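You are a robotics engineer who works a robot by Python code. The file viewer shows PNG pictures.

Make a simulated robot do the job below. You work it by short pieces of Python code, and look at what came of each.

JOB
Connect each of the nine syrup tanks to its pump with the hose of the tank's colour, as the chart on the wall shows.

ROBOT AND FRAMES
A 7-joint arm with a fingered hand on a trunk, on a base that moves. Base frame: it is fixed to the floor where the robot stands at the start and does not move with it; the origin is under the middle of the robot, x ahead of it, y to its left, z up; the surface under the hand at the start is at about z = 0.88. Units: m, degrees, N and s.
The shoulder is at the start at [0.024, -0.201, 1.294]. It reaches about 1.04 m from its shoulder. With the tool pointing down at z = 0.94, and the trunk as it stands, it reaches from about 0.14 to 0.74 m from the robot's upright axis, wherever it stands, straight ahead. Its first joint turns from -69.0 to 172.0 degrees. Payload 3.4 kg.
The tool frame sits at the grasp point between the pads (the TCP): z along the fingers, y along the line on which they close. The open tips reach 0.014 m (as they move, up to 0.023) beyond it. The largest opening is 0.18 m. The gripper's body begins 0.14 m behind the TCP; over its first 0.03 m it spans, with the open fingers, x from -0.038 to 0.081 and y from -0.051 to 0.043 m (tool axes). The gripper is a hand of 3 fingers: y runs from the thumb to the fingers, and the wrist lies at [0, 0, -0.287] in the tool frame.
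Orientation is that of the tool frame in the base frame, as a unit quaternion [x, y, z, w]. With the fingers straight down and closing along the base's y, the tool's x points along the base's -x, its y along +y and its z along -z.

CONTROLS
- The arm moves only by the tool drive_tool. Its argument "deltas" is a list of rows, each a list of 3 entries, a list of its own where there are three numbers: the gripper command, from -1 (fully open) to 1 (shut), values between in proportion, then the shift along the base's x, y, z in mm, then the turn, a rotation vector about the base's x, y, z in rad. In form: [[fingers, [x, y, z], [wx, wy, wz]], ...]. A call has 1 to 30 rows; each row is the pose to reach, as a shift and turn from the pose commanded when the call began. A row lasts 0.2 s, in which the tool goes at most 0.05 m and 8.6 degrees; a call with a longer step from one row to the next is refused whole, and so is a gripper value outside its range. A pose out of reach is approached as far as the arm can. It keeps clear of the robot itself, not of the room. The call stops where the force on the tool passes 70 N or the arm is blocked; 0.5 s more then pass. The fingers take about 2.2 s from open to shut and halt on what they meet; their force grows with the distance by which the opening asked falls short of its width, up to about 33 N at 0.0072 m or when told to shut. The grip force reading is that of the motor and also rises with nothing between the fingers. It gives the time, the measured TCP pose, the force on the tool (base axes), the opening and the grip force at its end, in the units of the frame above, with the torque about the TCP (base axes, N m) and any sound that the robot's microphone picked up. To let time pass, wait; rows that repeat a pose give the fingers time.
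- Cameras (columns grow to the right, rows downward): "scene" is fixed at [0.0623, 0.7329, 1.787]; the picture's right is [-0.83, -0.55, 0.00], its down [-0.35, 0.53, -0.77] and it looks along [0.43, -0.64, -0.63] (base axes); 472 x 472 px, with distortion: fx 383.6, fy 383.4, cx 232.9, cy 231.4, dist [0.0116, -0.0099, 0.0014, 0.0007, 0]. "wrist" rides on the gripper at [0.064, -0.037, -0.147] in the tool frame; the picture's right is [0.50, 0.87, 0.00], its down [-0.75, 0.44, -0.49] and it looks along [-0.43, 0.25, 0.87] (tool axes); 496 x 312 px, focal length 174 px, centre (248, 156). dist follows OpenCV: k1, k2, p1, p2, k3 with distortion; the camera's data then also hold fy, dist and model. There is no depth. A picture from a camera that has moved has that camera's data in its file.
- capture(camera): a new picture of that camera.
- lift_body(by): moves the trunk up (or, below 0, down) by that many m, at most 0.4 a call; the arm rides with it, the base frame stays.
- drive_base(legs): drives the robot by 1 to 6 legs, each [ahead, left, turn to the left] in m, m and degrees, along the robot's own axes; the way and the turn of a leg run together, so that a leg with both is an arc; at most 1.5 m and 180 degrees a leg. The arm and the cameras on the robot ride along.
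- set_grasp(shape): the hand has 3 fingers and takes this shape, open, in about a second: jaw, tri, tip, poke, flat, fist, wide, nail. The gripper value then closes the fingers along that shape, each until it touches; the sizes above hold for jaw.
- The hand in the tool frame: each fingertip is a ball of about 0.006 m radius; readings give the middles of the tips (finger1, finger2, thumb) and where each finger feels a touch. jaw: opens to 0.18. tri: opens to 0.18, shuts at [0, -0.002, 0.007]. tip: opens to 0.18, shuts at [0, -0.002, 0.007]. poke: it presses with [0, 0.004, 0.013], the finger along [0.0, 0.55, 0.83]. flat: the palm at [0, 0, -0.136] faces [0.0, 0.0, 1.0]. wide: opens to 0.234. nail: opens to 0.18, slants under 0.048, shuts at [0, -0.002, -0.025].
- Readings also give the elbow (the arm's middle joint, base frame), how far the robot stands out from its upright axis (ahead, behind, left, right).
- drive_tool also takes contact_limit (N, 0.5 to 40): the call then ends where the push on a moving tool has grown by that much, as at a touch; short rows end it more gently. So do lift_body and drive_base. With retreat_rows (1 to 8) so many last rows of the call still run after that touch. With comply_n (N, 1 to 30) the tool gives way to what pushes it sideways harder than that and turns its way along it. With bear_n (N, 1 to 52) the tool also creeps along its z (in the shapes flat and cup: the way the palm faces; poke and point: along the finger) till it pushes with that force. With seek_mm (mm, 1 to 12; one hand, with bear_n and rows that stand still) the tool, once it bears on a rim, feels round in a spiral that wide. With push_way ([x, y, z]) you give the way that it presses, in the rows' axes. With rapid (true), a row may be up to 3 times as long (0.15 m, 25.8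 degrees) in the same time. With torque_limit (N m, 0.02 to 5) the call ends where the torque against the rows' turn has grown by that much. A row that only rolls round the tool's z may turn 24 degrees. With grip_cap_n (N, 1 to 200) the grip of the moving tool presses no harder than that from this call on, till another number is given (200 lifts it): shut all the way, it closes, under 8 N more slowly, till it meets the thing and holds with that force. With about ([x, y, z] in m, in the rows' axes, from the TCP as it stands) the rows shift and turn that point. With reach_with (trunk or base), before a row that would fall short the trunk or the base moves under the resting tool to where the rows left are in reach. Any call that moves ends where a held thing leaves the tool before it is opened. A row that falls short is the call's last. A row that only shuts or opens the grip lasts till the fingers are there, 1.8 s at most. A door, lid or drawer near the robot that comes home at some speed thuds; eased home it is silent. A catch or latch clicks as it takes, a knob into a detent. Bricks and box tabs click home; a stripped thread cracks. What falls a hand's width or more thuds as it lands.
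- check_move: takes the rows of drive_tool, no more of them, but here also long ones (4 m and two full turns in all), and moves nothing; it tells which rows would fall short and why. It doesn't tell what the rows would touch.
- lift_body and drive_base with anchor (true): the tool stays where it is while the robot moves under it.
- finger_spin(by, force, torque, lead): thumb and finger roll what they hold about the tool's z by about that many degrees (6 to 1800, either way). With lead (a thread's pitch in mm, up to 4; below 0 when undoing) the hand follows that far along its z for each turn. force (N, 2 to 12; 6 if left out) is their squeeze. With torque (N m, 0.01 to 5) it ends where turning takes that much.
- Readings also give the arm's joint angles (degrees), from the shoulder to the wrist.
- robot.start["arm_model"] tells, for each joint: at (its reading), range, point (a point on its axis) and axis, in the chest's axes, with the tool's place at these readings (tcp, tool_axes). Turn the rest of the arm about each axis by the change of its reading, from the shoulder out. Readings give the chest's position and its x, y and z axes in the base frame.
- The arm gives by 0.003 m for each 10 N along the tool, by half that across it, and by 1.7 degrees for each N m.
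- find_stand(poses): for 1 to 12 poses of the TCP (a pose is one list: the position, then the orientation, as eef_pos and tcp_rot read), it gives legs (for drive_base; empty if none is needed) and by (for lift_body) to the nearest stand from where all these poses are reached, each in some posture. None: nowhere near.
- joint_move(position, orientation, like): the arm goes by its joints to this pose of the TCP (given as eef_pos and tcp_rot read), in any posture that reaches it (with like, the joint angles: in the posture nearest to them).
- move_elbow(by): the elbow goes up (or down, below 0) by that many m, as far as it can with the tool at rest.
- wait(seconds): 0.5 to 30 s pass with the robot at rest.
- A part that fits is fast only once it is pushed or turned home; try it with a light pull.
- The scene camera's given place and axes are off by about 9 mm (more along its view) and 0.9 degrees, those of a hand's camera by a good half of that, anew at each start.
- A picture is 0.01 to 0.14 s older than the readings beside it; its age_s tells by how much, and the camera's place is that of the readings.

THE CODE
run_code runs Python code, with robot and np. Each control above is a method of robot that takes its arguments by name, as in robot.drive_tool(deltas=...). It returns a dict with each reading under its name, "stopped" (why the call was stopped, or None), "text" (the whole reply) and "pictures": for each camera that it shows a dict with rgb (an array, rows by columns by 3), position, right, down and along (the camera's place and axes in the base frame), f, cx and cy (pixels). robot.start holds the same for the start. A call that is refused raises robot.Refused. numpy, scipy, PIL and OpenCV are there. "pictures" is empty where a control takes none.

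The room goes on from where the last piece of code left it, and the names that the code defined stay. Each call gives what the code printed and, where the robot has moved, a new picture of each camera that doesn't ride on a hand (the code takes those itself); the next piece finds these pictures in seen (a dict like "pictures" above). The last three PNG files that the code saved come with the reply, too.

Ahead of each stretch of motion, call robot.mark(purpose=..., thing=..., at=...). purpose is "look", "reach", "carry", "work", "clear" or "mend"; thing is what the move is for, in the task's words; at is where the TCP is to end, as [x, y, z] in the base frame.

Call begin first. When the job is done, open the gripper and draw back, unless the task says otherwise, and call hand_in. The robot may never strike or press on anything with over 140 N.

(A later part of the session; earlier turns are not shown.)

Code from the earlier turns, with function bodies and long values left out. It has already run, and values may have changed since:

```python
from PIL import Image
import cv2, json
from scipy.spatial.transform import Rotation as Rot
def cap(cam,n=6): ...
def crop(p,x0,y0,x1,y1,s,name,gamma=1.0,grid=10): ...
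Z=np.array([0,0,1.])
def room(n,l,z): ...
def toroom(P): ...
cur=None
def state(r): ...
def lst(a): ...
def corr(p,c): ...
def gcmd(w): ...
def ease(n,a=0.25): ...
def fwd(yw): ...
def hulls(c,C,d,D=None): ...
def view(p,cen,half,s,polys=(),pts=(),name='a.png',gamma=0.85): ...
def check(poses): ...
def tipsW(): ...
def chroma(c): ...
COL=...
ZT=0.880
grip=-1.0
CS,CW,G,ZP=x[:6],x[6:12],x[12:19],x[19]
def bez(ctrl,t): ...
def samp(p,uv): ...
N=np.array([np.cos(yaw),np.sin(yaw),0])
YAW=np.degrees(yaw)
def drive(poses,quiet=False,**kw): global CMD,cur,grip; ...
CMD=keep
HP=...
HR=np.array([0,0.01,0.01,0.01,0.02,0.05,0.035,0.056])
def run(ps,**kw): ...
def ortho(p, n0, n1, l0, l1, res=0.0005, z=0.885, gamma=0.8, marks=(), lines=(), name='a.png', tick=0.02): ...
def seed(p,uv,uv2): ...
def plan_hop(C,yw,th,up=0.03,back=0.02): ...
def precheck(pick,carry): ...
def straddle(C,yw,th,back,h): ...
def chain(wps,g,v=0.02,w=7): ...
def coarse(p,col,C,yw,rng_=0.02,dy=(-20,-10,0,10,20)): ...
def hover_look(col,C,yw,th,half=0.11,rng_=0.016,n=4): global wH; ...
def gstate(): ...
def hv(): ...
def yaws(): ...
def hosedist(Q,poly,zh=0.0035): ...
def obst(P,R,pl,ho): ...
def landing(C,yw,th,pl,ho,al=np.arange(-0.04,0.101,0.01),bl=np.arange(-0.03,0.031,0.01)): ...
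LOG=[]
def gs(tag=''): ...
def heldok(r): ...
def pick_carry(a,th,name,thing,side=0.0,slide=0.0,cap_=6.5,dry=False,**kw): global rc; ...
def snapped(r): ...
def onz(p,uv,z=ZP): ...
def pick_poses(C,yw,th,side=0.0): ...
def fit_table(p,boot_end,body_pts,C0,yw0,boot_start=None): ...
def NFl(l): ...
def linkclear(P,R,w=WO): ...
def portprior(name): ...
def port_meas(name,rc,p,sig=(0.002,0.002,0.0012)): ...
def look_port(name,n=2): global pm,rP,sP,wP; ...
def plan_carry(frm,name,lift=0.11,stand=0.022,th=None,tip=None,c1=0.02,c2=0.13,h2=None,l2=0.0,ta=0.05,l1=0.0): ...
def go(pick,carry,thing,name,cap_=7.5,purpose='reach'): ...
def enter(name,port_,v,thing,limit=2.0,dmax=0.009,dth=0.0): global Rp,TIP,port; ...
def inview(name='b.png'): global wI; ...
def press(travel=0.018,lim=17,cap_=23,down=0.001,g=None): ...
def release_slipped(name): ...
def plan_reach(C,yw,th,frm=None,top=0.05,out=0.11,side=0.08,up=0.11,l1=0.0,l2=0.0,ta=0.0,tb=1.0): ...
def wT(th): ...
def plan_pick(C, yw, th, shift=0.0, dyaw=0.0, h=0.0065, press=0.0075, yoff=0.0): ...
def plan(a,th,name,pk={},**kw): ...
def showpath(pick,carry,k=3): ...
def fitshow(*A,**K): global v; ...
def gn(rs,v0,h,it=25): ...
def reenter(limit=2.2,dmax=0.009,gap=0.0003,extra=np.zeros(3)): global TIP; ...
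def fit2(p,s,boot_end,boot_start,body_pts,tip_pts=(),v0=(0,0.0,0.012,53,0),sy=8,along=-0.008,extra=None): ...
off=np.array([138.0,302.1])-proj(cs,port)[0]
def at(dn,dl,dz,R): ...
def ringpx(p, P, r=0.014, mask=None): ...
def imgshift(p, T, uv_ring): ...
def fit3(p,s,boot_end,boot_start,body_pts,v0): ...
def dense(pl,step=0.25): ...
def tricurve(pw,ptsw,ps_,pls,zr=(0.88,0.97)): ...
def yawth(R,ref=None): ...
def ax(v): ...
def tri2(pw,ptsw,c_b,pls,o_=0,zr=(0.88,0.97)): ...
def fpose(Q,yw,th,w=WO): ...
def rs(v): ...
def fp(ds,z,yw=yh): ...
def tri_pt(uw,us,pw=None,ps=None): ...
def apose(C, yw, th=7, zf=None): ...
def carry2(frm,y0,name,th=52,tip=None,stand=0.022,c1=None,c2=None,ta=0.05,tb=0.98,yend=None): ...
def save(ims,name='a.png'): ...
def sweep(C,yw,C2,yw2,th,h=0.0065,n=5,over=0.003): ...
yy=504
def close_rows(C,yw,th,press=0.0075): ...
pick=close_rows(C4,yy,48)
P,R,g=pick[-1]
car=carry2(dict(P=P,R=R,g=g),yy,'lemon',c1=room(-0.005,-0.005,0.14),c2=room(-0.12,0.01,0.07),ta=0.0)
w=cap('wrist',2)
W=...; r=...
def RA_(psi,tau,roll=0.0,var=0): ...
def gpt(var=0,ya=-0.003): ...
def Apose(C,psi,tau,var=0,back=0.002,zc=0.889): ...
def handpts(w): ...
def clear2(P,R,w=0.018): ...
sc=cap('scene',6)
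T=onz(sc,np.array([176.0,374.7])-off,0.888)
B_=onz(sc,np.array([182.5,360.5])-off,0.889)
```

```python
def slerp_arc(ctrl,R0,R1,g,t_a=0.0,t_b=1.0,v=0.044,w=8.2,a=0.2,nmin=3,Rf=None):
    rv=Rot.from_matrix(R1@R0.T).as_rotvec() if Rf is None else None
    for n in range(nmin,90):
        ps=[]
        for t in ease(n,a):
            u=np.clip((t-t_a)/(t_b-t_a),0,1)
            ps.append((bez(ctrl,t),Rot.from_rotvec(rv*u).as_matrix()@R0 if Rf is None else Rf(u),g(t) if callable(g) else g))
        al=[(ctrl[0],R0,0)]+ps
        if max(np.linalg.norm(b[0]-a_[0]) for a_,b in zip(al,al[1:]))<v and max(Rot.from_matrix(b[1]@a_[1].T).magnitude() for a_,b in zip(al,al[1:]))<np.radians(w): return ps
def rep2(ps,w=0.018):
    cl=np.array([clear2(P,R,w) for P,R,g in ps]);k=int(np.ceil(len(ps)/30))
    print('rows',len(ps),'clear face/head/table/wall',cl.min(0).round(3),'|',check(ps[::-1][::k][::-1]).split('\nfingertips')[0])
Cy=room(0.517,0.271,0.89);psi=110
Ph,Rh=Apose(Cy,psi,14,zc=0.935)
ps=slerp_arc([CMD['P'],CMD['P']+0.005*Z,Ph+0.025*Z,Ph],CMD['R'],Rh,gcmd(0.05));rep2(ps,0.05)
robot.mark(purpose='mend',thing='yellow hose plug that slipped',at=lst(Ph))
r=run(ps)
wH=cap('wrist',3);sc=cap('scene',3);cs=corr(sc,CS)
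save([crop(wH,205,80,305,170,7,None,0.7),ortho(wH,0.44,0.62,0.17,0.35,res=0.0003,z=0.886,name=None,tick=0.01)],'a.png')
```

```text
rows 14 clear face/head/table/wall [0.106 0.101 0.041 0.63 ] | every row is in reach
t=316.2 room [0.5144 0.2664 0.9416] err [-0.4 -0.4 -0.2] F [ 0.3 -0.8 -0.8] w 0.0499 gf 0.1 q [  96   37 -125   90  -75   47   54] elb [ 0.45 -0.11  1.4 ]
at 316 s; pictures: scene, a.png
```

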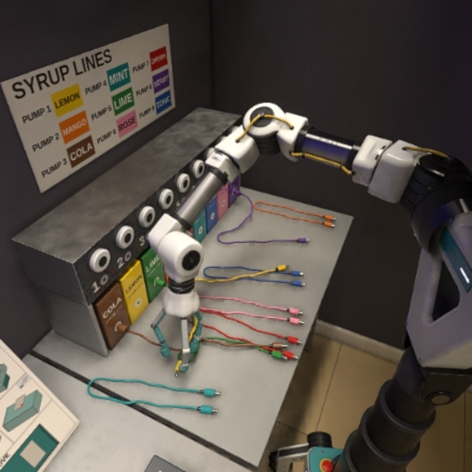

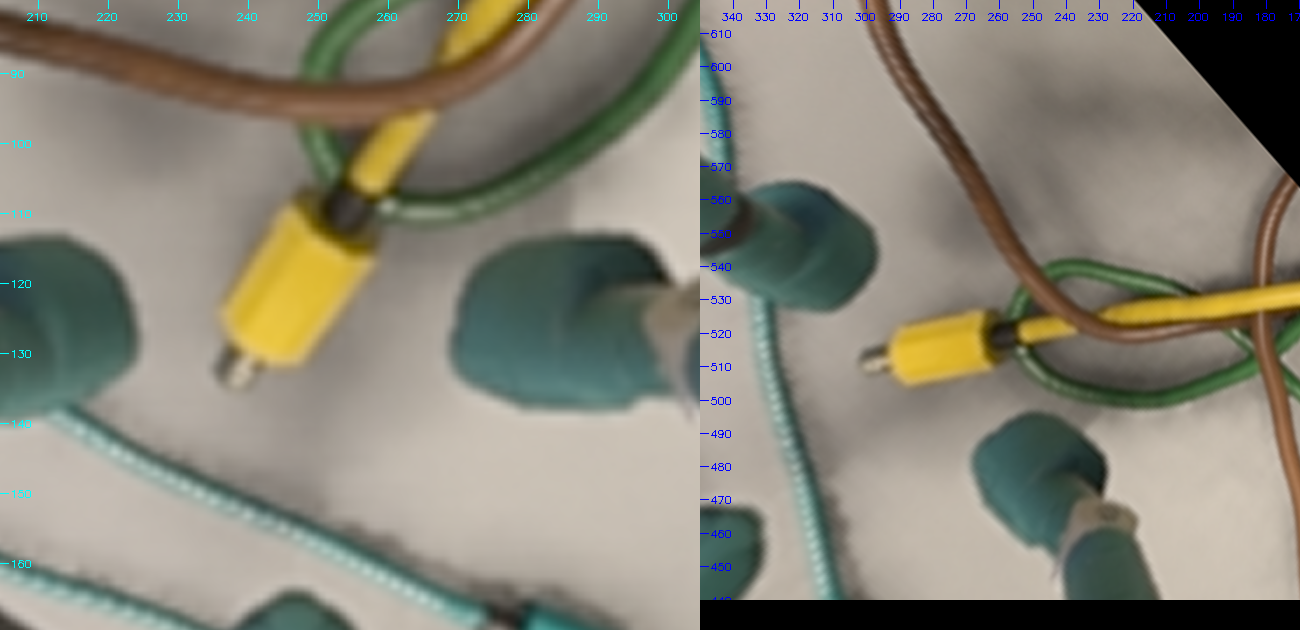

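```python
Cy,psi,im=fit_table(wH,(256,106.3),[(246,108.5),(241,116.5),(236.3,124.5),(239,129.5),(247,131.7),(253,124),(258.3,115.5)],room(0.516,0.274,ZP),108,boot_start=(253.3,111.5))
save([im])
WA=0.031
Cs=Cy+0.014*fwd(psi+90)-0.0005*fwd(psi);psi2=psi+10
P1,R1=Apose(Cy,psi+2,18,zc=0.8965);P2,R2=Apose(Cs,psi2,30,zc=0.8965)
ps=slerp_arc([CMD['P'],P1+0.018*Z,P1-0.004*Z,P2],CMD['R'],R2,gcmd(WA),0.2,1.0,v=0.012,w=4,nmin=6)
H_,_=handpts(WA)
for P,R,g in ps: print(toroom(H_[[0,24,48]]@R.T+P).round(4).tolist())
rep2(ps,WA)
```

```text
[0.5163 0.2737 0.8881] 111.27115044053953 [ 0.1  0.5  0.5  0.8  1.5  1.4  0.2  0.2 -0.6 -1.   0.7]
[[0.5072, 0.2485, 0.9274], [0.5, 0.2847, 0.9366], [0.536, 0.273, 0.932]]
[[0.507, 0.2491, 0.9188], [0.4998, 0.2854, 0.928], [0.5358, 0.2737, 0.9234]]
[[0.507, 0.2498, 0.9089], [0.4987, 0.2853, 0.92], [0.5349, 0.2751, 0.9143]]
[[0.5064, 0.2501, 0.9001], [0.4969, 0.2846, 0.9132], [0.5334, 0.2762, 0.9064]]
[[0.5049, 0.25, 0.8931], [0.4943, 0.2834, 0.9081], [0.531, 0.2767, 0.9004]]
[[0.5021, 0.2493, 0.8885], [0.4906, 0.2815, 0.9054], [0.5274, 0.2766, 0.8968]]
[[0.4985, 0.2482, 0.8869], [0.4861, 0.2792, 0.9054], [0.5229, 0.276, 0.8961]]
[[0.4969, 0.2477, 0.887], [0.4842, 0.2782, 0.906], [0.521, 0.2756, 0.8965]]
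rows 8 clear face/head/table/wall [ 0.094  0.078 -0.     0.73 ] | every row is in reach
at 316 s; pictures: scene, a.png
```

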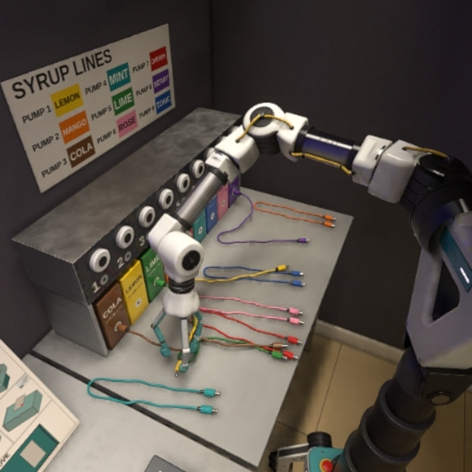

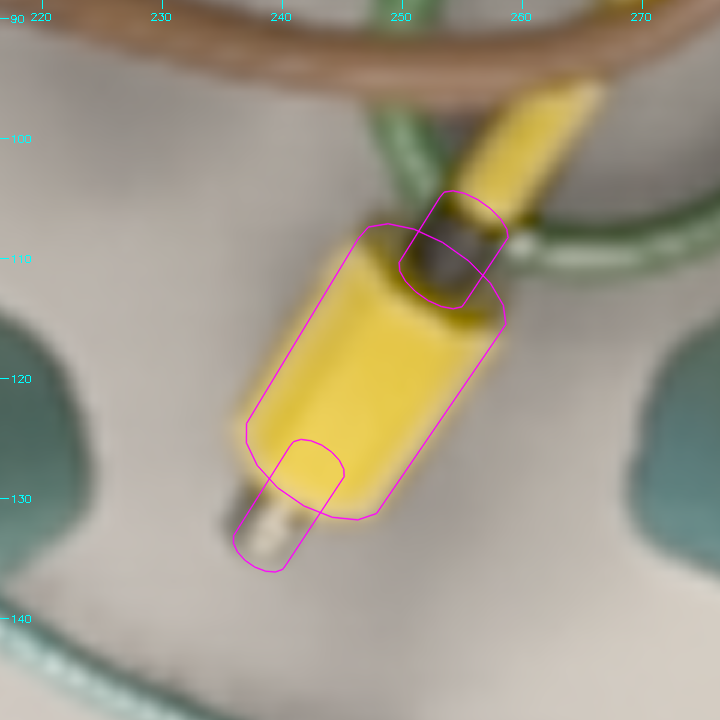

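```python
def wp(s,tau,z,dp=None):
    dp=s/0.02*12 if dp is None else dp
    P,R=Apose(Cy+s*fwd(psi+90)-0.001*s/0.02*fwd(psi),psi+dp,tau,zc=z);return (P,R,gcmd(WA))
ps=[wp(0.001,14,0.930),wp(0.002,15,0.917),wp(0.002,16,0.904),wp(0.004,16,0.897),wp(0.011,18,0.8948),wp(0.018,22,0.8930),wp(0.020,27,0.8908),wp(0.020,30,0.8895)]
robot.mark(purpose='reach',thing='yellow hose plug',at=lst(ps[-1][0]))
r=drive(ps);print(toroom(tipsW()).round(4))
Cs=Cy+0.02*fwd(psi+90)-0.001*fwd(psi);psi2=psi+12
w=cap('wrist',3);cw=corr(w,CW)
save([view(w,(247,135),30,12,hulls(cw,Cs,fwd(psi2)),name=None,gamma=0.7),crop(w,190,70,320,190,6,None,0.7)])
```

```text
t=318.4 room [0.4968 0.2614 0.8987] err [ 0.3 -0.8  3.1] F [ 0.2 -1.6  6.6] w 0.0295 gf 0.0 q [  78   45 -114   84  -61   43   16] elb [ 0.43 -0.16  1.31]  
      touch [[0.0161, 0.0059, 0.0133], None, None] tips [[0.0149, 0.0098, 0.0064], [-0.0188, 0.0108, 0.0069], [-0.0002, -0.0219, 0.0079]]
[[0.4921 0.2484 0.8857]
 [0.4787 0.2747 0.9022]
 [0.5149 0.2744 0.892 ]]
at 319 s; pictures: scene, a.png
```

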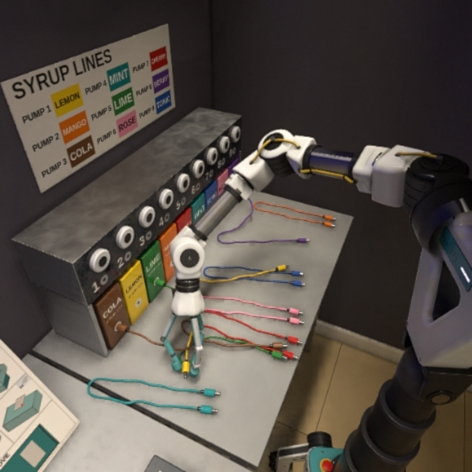

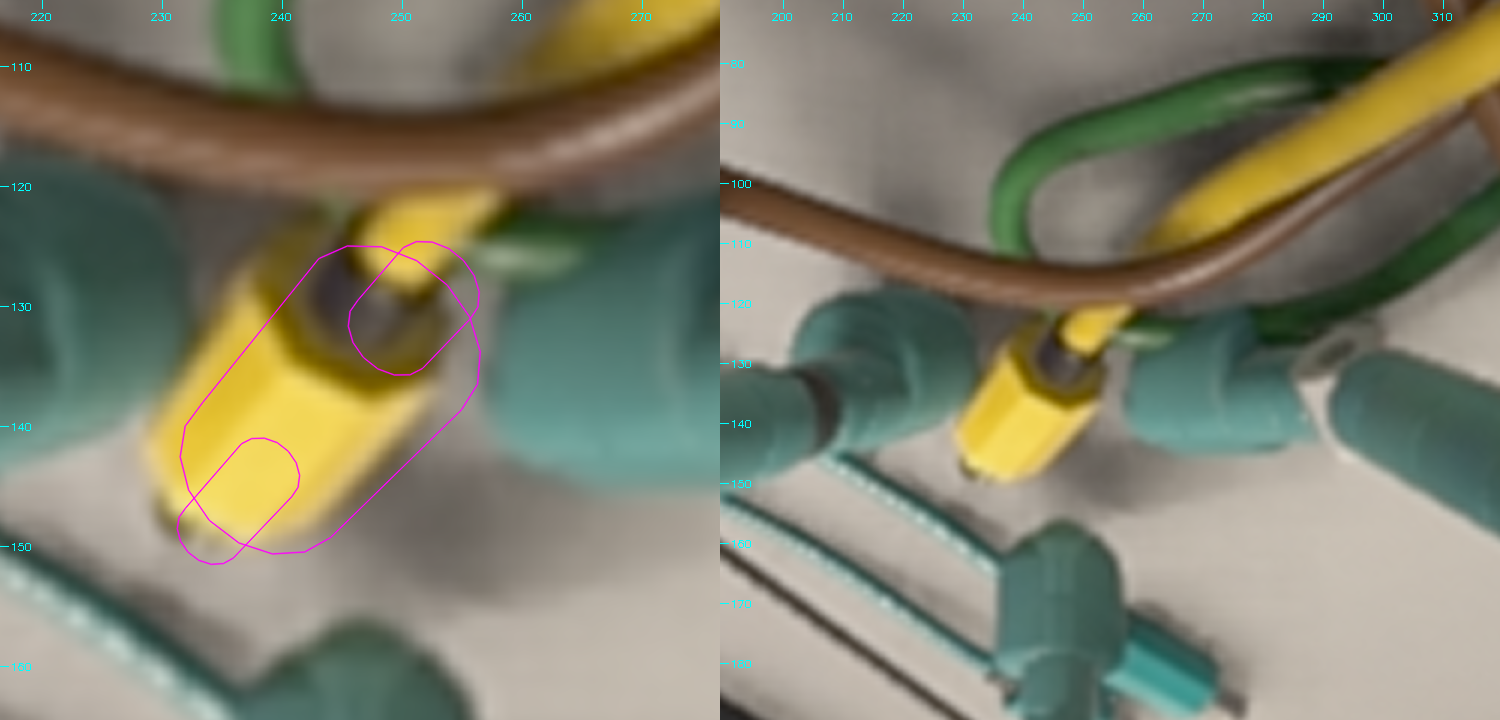

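```python
def gsA(tag=''):
    LOG.append((tag,cur));t=np.array(cur['fingertips'])*1e3
    print('   ',tag,'tips',t.round(1).tolist(),'gf',cur['grip_force'],'touch',[u is not None for u in cur.get('touch',[])],'Wz',((tipsW()[:,2]-ZT)*1e3).round(1))
P,R=CMD['P'].copy(),CMD['R'];g=gcmd(0.009)
r=drive([(P,R,g),(P,R,g)],grip_cap_n=10);gsA('closed')
w=cap('wrist',3);cw=corr(w,CW)
save([view(w,(247,135),30,12,hulls(cw,Cs,fwd(psi2)),name=None,gamma=0.7),crop(w,190,70,320,190,6,None,0.7)])
```

```text
t=320.0 room [0.4958 0.2617 0.897 ] err [-0.7 -0.4  1.4] F [-0.3  1.3  2.1] w 0.0217 gf 6.7 q [  78   45 -114   84  -61   43   16] elb [ 0.43 -0.16  1.31]  
      touch [[0.0077, 0.0044, 0.0052], [-0.0091, 0.004, 0.0095], [0.0021, -0.0124, 0.0059]] tips [[0.0079, 0.0071, 0.0049], [-0.0093, 0.006, 0.0057], [0.0006, -0.0159, 0.0062]]
    closed tips [[7.9, 7.1, 4.9], [-9.3, 6.0, 5.7], [0.6, -15.9, 6.2]] gf 6.7 touch [True, True, True] Wz [ 8.8 16.8 11.3]
at 320 s; pictures: scene, a.png
```

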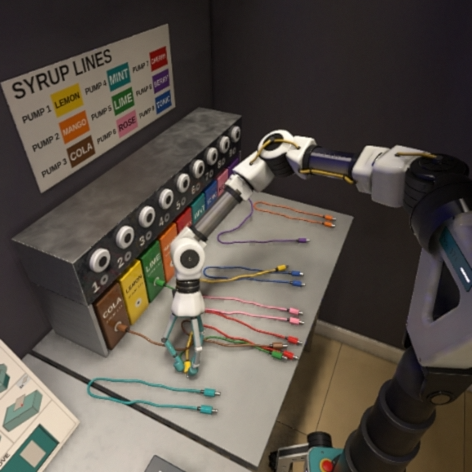

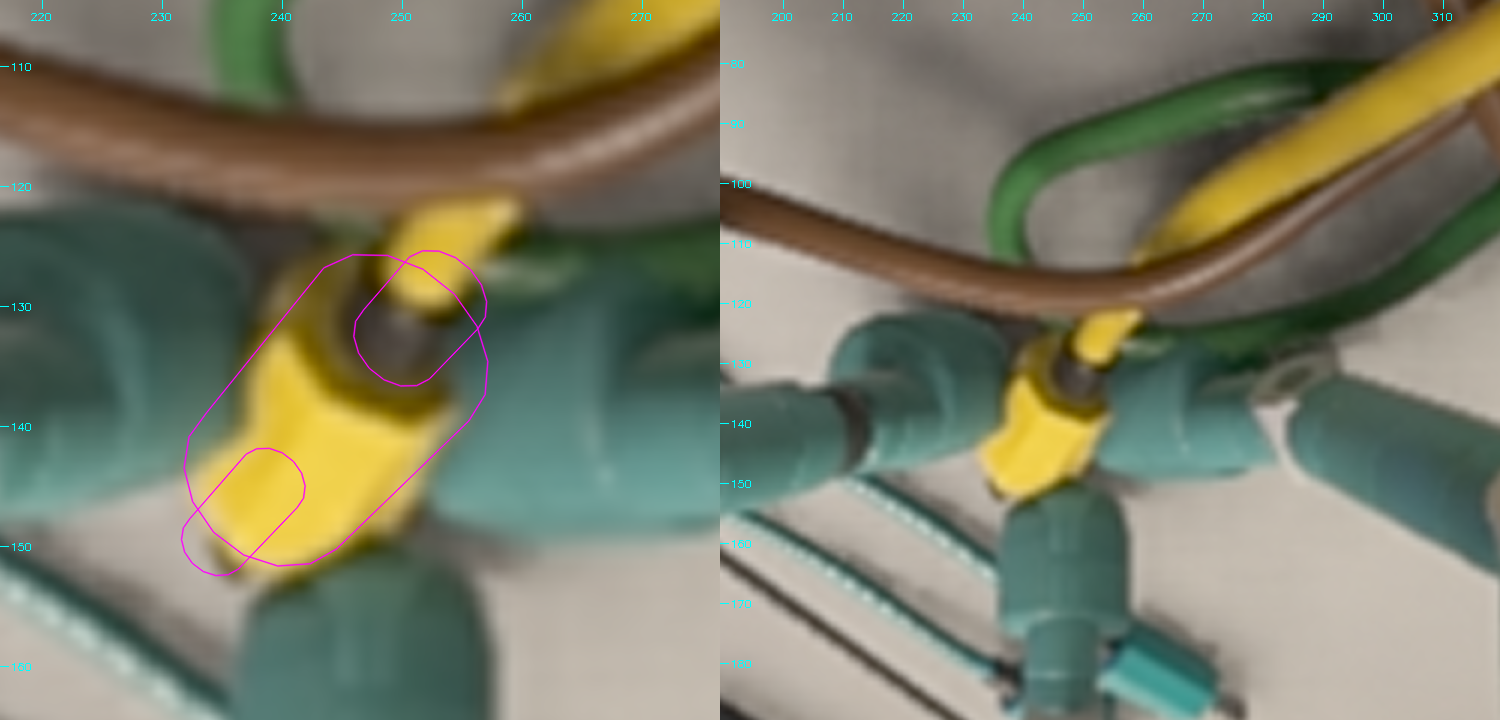

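```python
robot.mark(purpose='carry',thing='yellow hose to the lemon tank',at=lst(portprior('lemon')-0.045*N))
ps=[(P+z*Z,R,g) for z in (0.0,0.004,0.012,0.022,0.03)]
r=drive(ps,grip_cap_n=14);gsA('lifted')
w=cap('wrist',3);cw=corr(w,CW);sc=cap('scene',3)
save([view(w,(247,135),30,12,hulls(cw,Cs+0.029*Z,fwd(psi2)),name=None,gamma=0.7),crop(sc,150,310,230,390,9,None,0.8)])
```

```text
t=321.6 room [0.4963 0.2625 0.9263] err [-0.2  0.4  0.7] F [ 0.1  0.5 -1.1] w 0.0216 gf 10.0 q [  81   46 -113   86  -62   45   18] elb [ 0.43 -0.17  1.33]  
      touch [[0.0079, 0.0028, 0.0045], [-0.0088, 0.0032, 0.0095], [0.0005, -0.0114, 0.0065]] tips [[0.0076, 0.0061, 0.0052], [-0.0104, 0.0051, 0.0052], [0.0006, -0.0159, 0.0062]]
    lifted tips [[7.6, 6.1, 5.2], [-10.4, 5.1, 5.2], [0.6, -15.9, 6.2]] gf 10.0 touch [True, True, True] Wz [38.  47.  40.6]
at 323 s; pictures: scene, a.png
```

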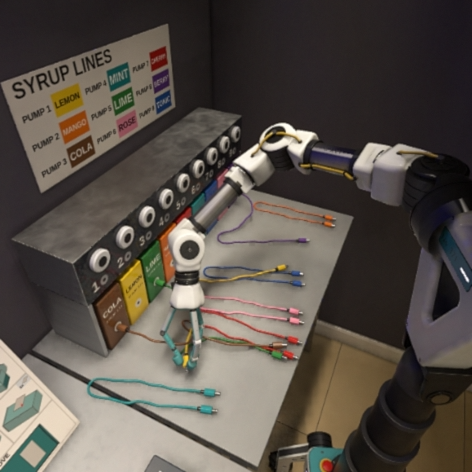

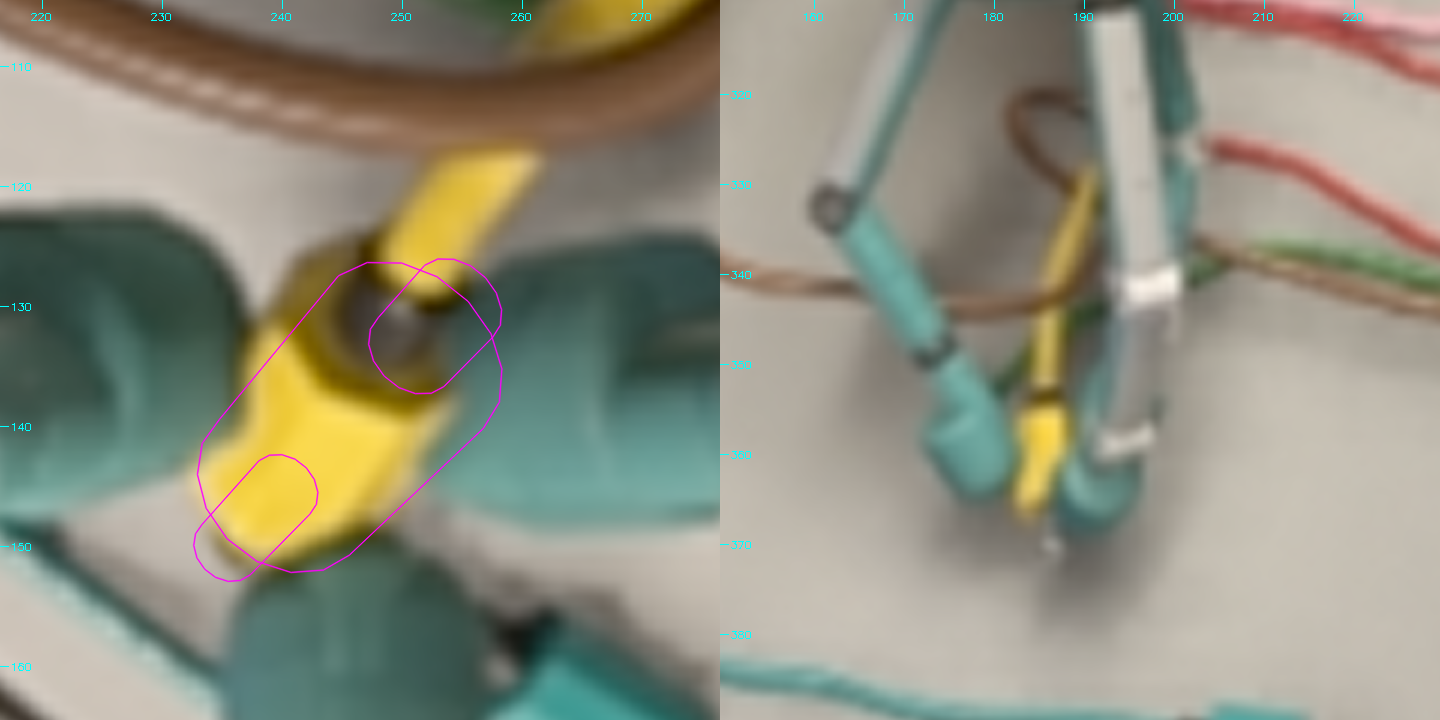

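```python
def tipA(tau,var=0,ya=-0.0037,along=0.028):
    R=RA_(0,tau,0,var);return gpt(var,ya)+R.T@np.array([along,0,-0.001])
def carryA(P0,psi0,tau0,name,psi1,tau1=35,var=0,stand=0.022,c1=None,c2=None,roll=0.0,ta=0.0,tb=0.98,tip=None,g=None,v=0.044,w=8.2):
    port=portprior(name);R1=RA_(psi1,tau1,roll,var);tip=tipA(tau1,var) if tip is None else tip;Pe=port-stand*N-R1@tip
    Rf=lambda u:RA_(psi0+(psi1-psi0)*u,tau0+(tau1-tau0)*u,roll*u,var)
    return slerp_arc([P0,P0+c1,Pe+c2,Pe],Rf(0),R1,grip if g is None else g,ta,tb,v=v,w=w,a=0.15,Rf=Rf)
car=carryA(CMD['P'],psi2,30,'lemon',YAW,35,c1=room(0.0,0.005,0.09),c2=room(-0.10,0.01,0.04))
rep2(car)
for P_,R_,g_ in car[::2]: print(toroom(P_).round(3),clear2(P_,R_).round(3))
```

```text
rows 17 clear face/head/table/wall [0.03  0.08  0.029 0.696] | every row is in reach
[0.497 0.262 0.929] [0.099 0.08  0.029 0.729]
[0.499 0.261 0.953] [0.124 0.106 0.053 0.716]
[0.508 0.252 0.973] [0.134 0.138 0.073 0.703]
[0.523 0.238 0.983] [0.133 0.151 0.083 0.696]
[0.543 0.222 0.985] [0.13  0.152 0.085 0.699]
[0.57  0.206 0.979] [0.116 0.146 0.079 0.712]
[0.602 0.191 0.968] [0.088 0.131 0.067 0.736]
[0.638 0.182 0.954] [0.047 0.109 0.053 0.764]
[0.654 0.179 0.947] [0.03  0.1   0.047 0.765]
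at 325 s; pictures: scene
```

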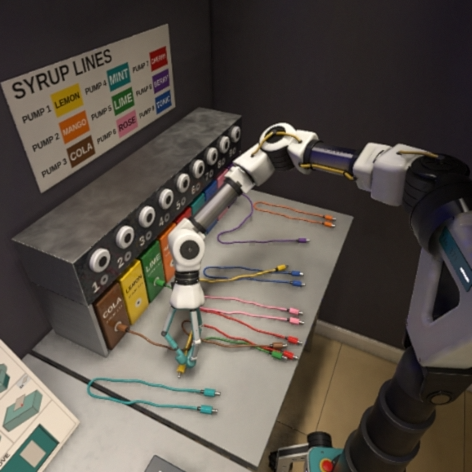

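```python
rr=robot.capture(camera='wrist');print(rr['text'][:900])
w=cap('wrist',3);sc=cap('scene',3)
save([crop(w,190,70,320,190,6,None,0.7),crop(sc,150,310,230,390,9,None,0.8)])
```

```text
taken
at 325 s; pictures: a.png
```

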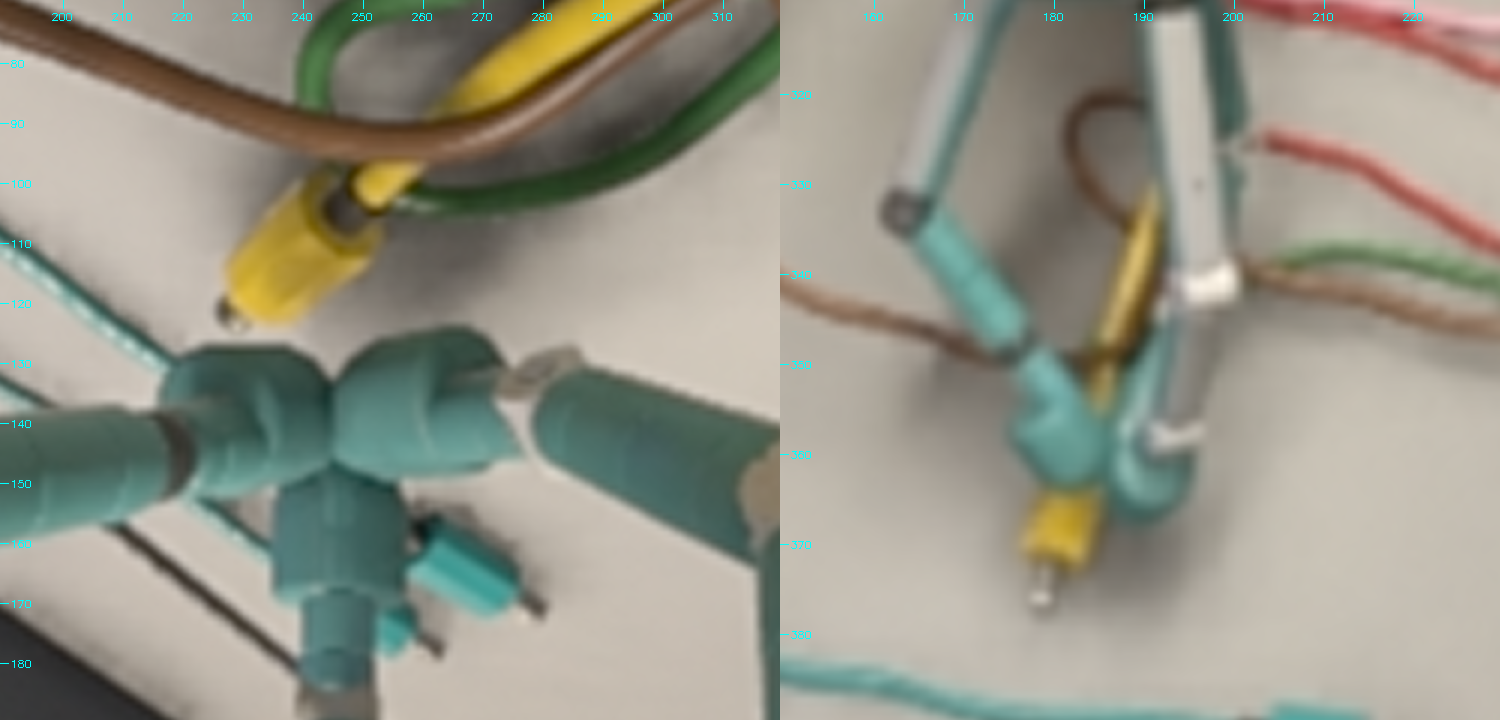

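```python
cs=corr(sc,CS);wH=w
Image.fromarray(cv2.resize(np.clip(255*(w['rgb']/255)**0.7,0,255).astype(np.uint8),None,fx=2.6,fy=2.6,interpolation=cv2.INTER_CUBIC)).save('w.png')
crop(sc,110,215,320,400,5.5,'b.png',0.8,grid=20);
```

```text
at 325 s; pictures: w.png, b.png
```

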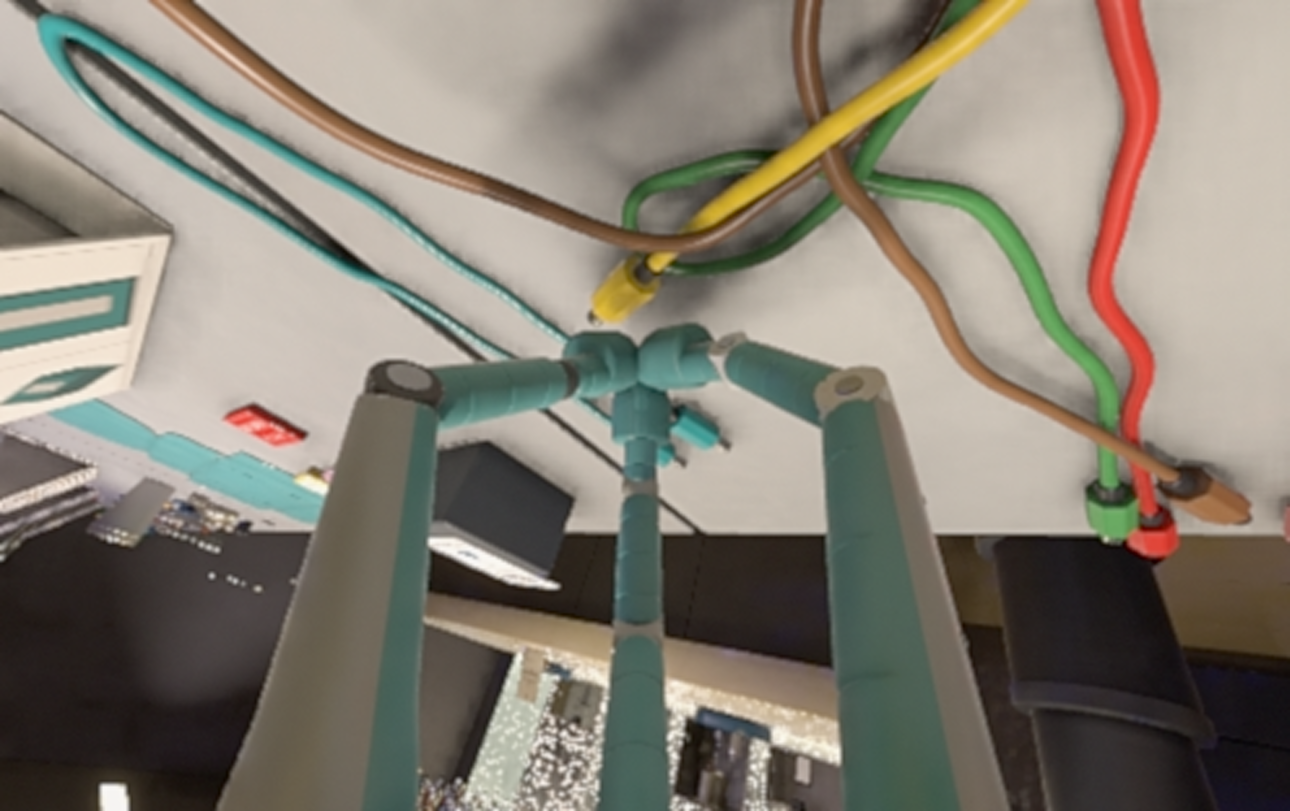

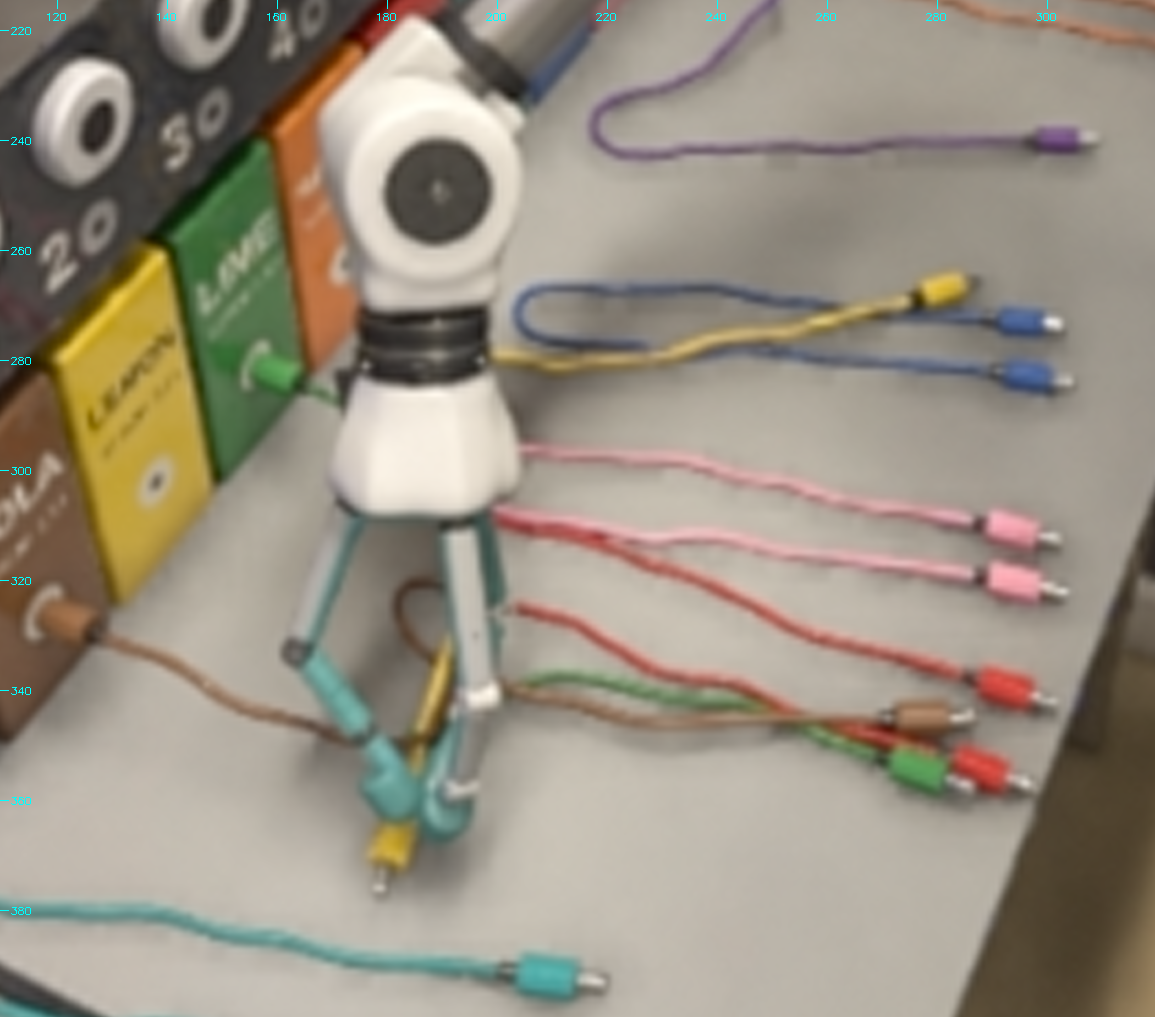

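```python
cur=robot.wait(seconds=0.5) if False else cur
Q0=room(0.537,0.15,0.897)
Ph,Rh=Apose(Q0,110,0,back=0,zc=0.935)
ps=slerp_arc([CMD['P'],CMD['P']+0.045*Z,Ph+0.04*Z,Ph],CMD['R'],Rh,gcmd(0.04));rep2(ps,0.04)
robot.mark(purpose='mend',thing='yellow hose caught under the brown hose',at=lst(Ph))
r=run(ps)
wH=cap('wrist',3);sc=cap('scene',6);cs=corr(sc,CS)
save([crop(wH,170,40,330,200,5,None,0.7,grid=20),crop(sc,160,300,230,380,10,None,0.8)],'a.png')
ortho(wH,0.44,0.66,0.04,0.32,res=0.0003,z=0.888,name='o.png',tick=0.01);
```

```text
rows 5 clear face/head/table/wall [0.097 0.083 0.037 0.721] | every row is in reach
t=326.7 room [0.5324 0.1466 0.9414] err [-1.7 -2.8 -0.6] F [ 0.   0.  -0.1] w 0.0389 gf 0.1 q [  96   44 -124   92  -86   60   56] elb [ 0.44 -0.15  1.41]
at 327 s; pictures: scene, a.png, o.png
```

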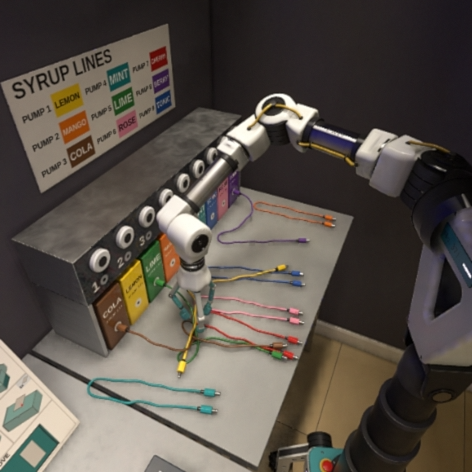

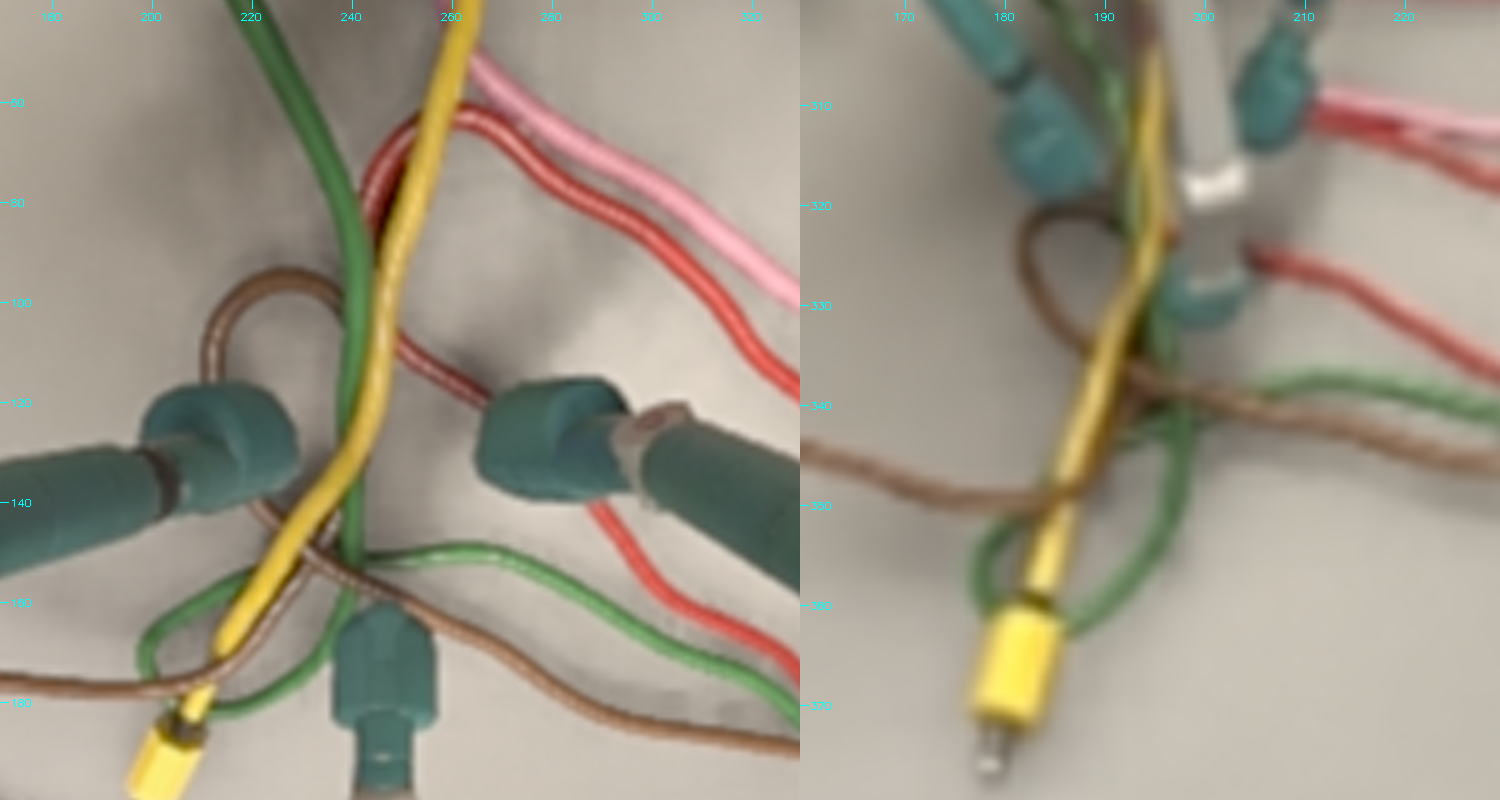

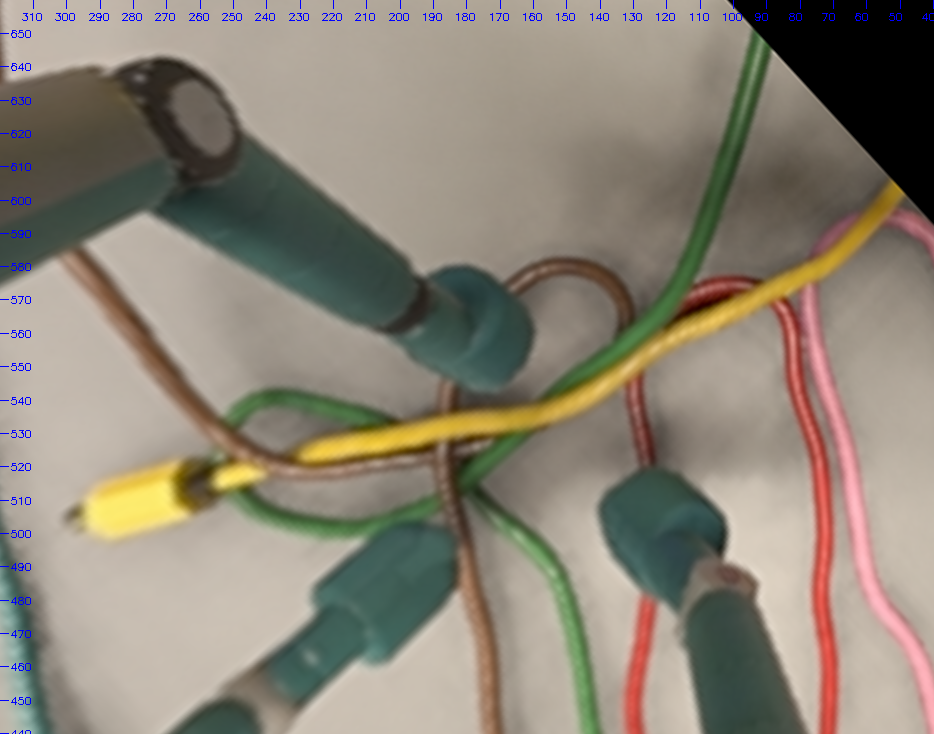

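```python
print('yellow');Y=tri2(wH,[(218,165),(227,149),(233,141),(238,135),(241.5,128),(244,121),(245.5,110),(246.5,100),(249,90),(252,80),(255,70),(258,60)],cs,[(183.7,358),(186,348),(188.5,339),(191,332),(194,325),(195.3,318),(195.4,308),(195,300)],off,zr=(0.88,0.93))
print('green');Gn=tri2(wH,[(239.5,158),(240.3,145),(239,122),(240.5,105),(240.5,90),(238,75),(232,62)],cs,[(197.3,348),(197,340),(195.5,329),(193,322),(192.5,314),(190,307),(186,300)],off,zr=(0.875,0.94))
save([crop(wH,215,80,275,170,10,None,0.7),crop(sc,180,300,210,350,18,None,0.8)],'a.png')
```

```text
yellow
(218, 165) [0.5287 0.2085 0.904 ] 0.05 width 0.01
(227, 149) [0.5353 0.1817 0.905 ] 0.04 width 0.0075
(233, 141) [0.5373 0.1676 0.907 ] 0.04 width 0.0065
(238, 135) [0.5385 0.157  0.909 ] 0.02 width 0.009
(241.5, 128) [0.5417 0.1473 0.911 ] 0.04 width 0.012
(244, 121) [0.5448 0.1397 0.91  ] 0.05 width 0.014
(245.5, 110) [0.55   0.1319 0.8995] 0.06 width 0.016
(246.5, 100) [0.5549 0.1251 0.8875] 0.04 width 0.016
(249, 90) [0.5596 0.1159 0.881 ] 0.05 width 0.018
(252, 80) [0.5651 0.1051 0.8895] 0.02 width 0.0255
(255, 70) [0.5699 0.0957 0.896 ] 0.03 width 0.04
(258, 60) [0.5746 0.0874 0.9115] 0.05 width 0.0375
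green
(239.5, 158) [0.512  0.1857 0.895 ] 0.49 width 0.0175
(240.3, 145) [0.5194 0.1768 0.8795] 0.09 width 0.036
(239, 122) [0.5464 0.1469 0.901 ] 0.04 width 0.0405
(240.5, 105) [0.5577 0.1317 0.899 ] 0.01 width 0.045
(240.5, 90) [0.5689 0.1182 0.9095] 0.04 width 0.0155
(238, 75) [0.5799 0.109  0.915 ] 0.07 width 0.011
(232, 62) [0.5905 0.1039 0.9235] 0.06 width 0.009
at 327 s; pictures: a.png
```

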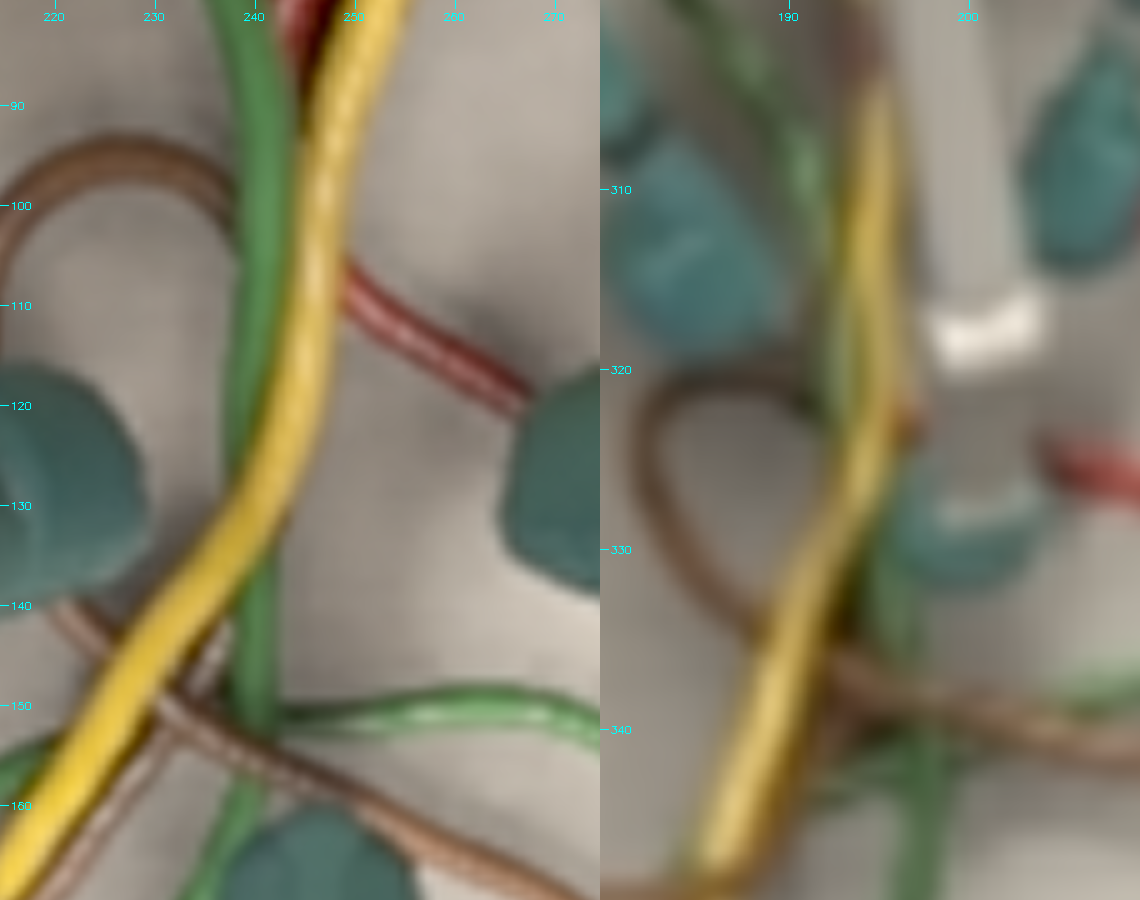

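```python
def ridge(p,pl,col,rad=5):
    # refine a rough polyline onto the middle of a coloured hose
    D=dense(pl,3.0);out=[];u=chroma(np.array(COL[col],float));u=u/np.linalg.norm(u)
    for i in range(len(D)):
        t=D[min(i+2,len(D)-1)]-D[max(i-2,0)];n=np.array([-t[1],t[0]])/np.linalg.norm(t);ts=np.arange(-rad,rad+0.01,0.25)
        v=samp(p,D[i]+np.outer(ts,n));ch=chroma(v);f=ch@u;g=np.linalg.norm(ch-f[:,None]*u,axis=1);m=(f>0.5*f.max())&(g<0.4*f)
        if m.sum()>3: out.append(np.r_[D[i]+n*(ts[m].min()+ts[m].max())/2,np.ptp(ts[m])])
    return np.array(out)
A_=ridge(w,[(278,77),(292,68.5),(319,50),(358,23),(385,2)],'y',7);B_=ridge(wH,[(216,168),(227,149),(238,135),(244,121),(246.5,100),(252,80)],'y',4)
print(toroom(corr(w,CW)['position']),toroom(corr(wH,CW)['position']))
Y2=tri2(wH,B_[::3,:2].round(1).tolist(),corr(w,CW),A_[:,:2],0,zr=(0.88,0.93))
print(A_[::4].round(1));print(B_[::3].round(1))
```

```text
[0.5866 0.1578 1.0239] [0.5826 0.0898 1.0943]
[215.4, 167.6] [0.5277 0.2164 0.9005] 6.11 width None
[220.1, 160.0] [0.5274 0.2094 0.889 ] 0.04 width 0.004
[225.3, 152.6] [0.5304 0.1935 0.8925] 0.09 width 0.0045
[230.0, 145.0] [0.5329 0.1808 0.892 ] 0.12 width 0.005
[235.3, 137.7] [0.535  0.1675 0.894 ] 0.04 width 0.003
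[240.2, 130.2] [0.537  0.156  0.8935] 0.1 width 0.0025
[243.2, 121.8] [0.54   0.1475 0.8865] 6.99 width None
[245.3, 113.1] [0.5443 0.1391 0.88  ] 35.59 width None
[246.6, 104.2] [0.5505 0.13   0.88  ] 76.09 width None
[247.1, 95.1] [0.5572 0.1218 0.88  ] 125.22 width None
[249.5, 86.4] [0.5617 0.1128 0.88  ] 184.11 width None
[[278.9  78.5  10.5]
 [288.7  71.5  11.8]
 [298.6  64.7  12.2]
 [308.8  58.3  11.2]
 [318.3  50.9  13.2]
 [328.   43.8  11. ]
 [338.   37.3  11.8]
 [347.9  30.4  12.2]
 [357.2  22.8  12.8]
 [367.   15.9  13.2]
 [376.5   8.6  12.5]]
[[215.4 167.6   6.5]
 [220.1 160.    7. ]
 [225.3 152.6   7.2]
 [230.  145.    7.8]
 [235.3 137.7   7. ]
 [240.2 130.2   6.8]
 [243.2 121.8   6.2]
 [245.3 113.1   6.2]
 [246.6 104.2   6.2]
 [247.1  95.1   6.5]
 [249.5  86.4   6.5]]
at 327 s; pictures: none, as the robot has not moved
```

```python
Qa=onz(wH,(255,70),0.896);Qb=onz(wH,(258,60),0.895);Qc=onz(wH,(252,80),0.897);print(toroom(Qa),toroom(Qb),toroom(Qc))
Q=0.35*Qa+0.65*Qb;d=Qc-Qb;psi=np.degrees(np.arctan2(d[1],d[0]));print(psi)
PQ,RQ=Apose(Q,psi,0,back=0,zc=0.8945)
ps=slerp_arc([CMD['P'],CMD['P']*0.3+0.7*np.r_[PQ[:2],CMD['P'][2]+0.005],PQ+0.04*Z,PQ],CMD['R'],RQ,gcmd(0.02),0,0.6,v=0.02,nmin=6);rep2(ps,0.02)
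robot.mark(purpose='mend',thing='yellow hose caught under the brown hose',at=lst(PQ))
r=run(ps);print(toroom(tipsW()).round(4))
w2=cap('wrist',3);sc=cap('scene',3)
save([crop(w2,190,60,310,200,6,None,0.7,grid=20),crop(sc,165,280,235,360,10,None,0.8)],'a.png')
```

```text
[0.5699 0.0957 0.896 ] [0.5738 0.0872 0.895 ] [0.5657 0.1046 0.897 ]
123.74944333817912
rows 8 clear face/head/table/wall [0.051 0.061 0.007 0.674] | every row is in reach
t=328.7 room [0.5699 0.0897 0.901 ] err [ 0.2  0.9 -0.5] F [0.6 0.6 1.5] w 0.0209 gf 0.1 q [  91   49 -123   86  -87   58   32] elb [ 0.43 -0.18  1.38]  
[[0.5687 0.0737 0.8936]
 [0.5559 0.099  0.8944]
 [0.5856 0.0967 0.8947]]
at 329 s; pictures: scene, a.png
```

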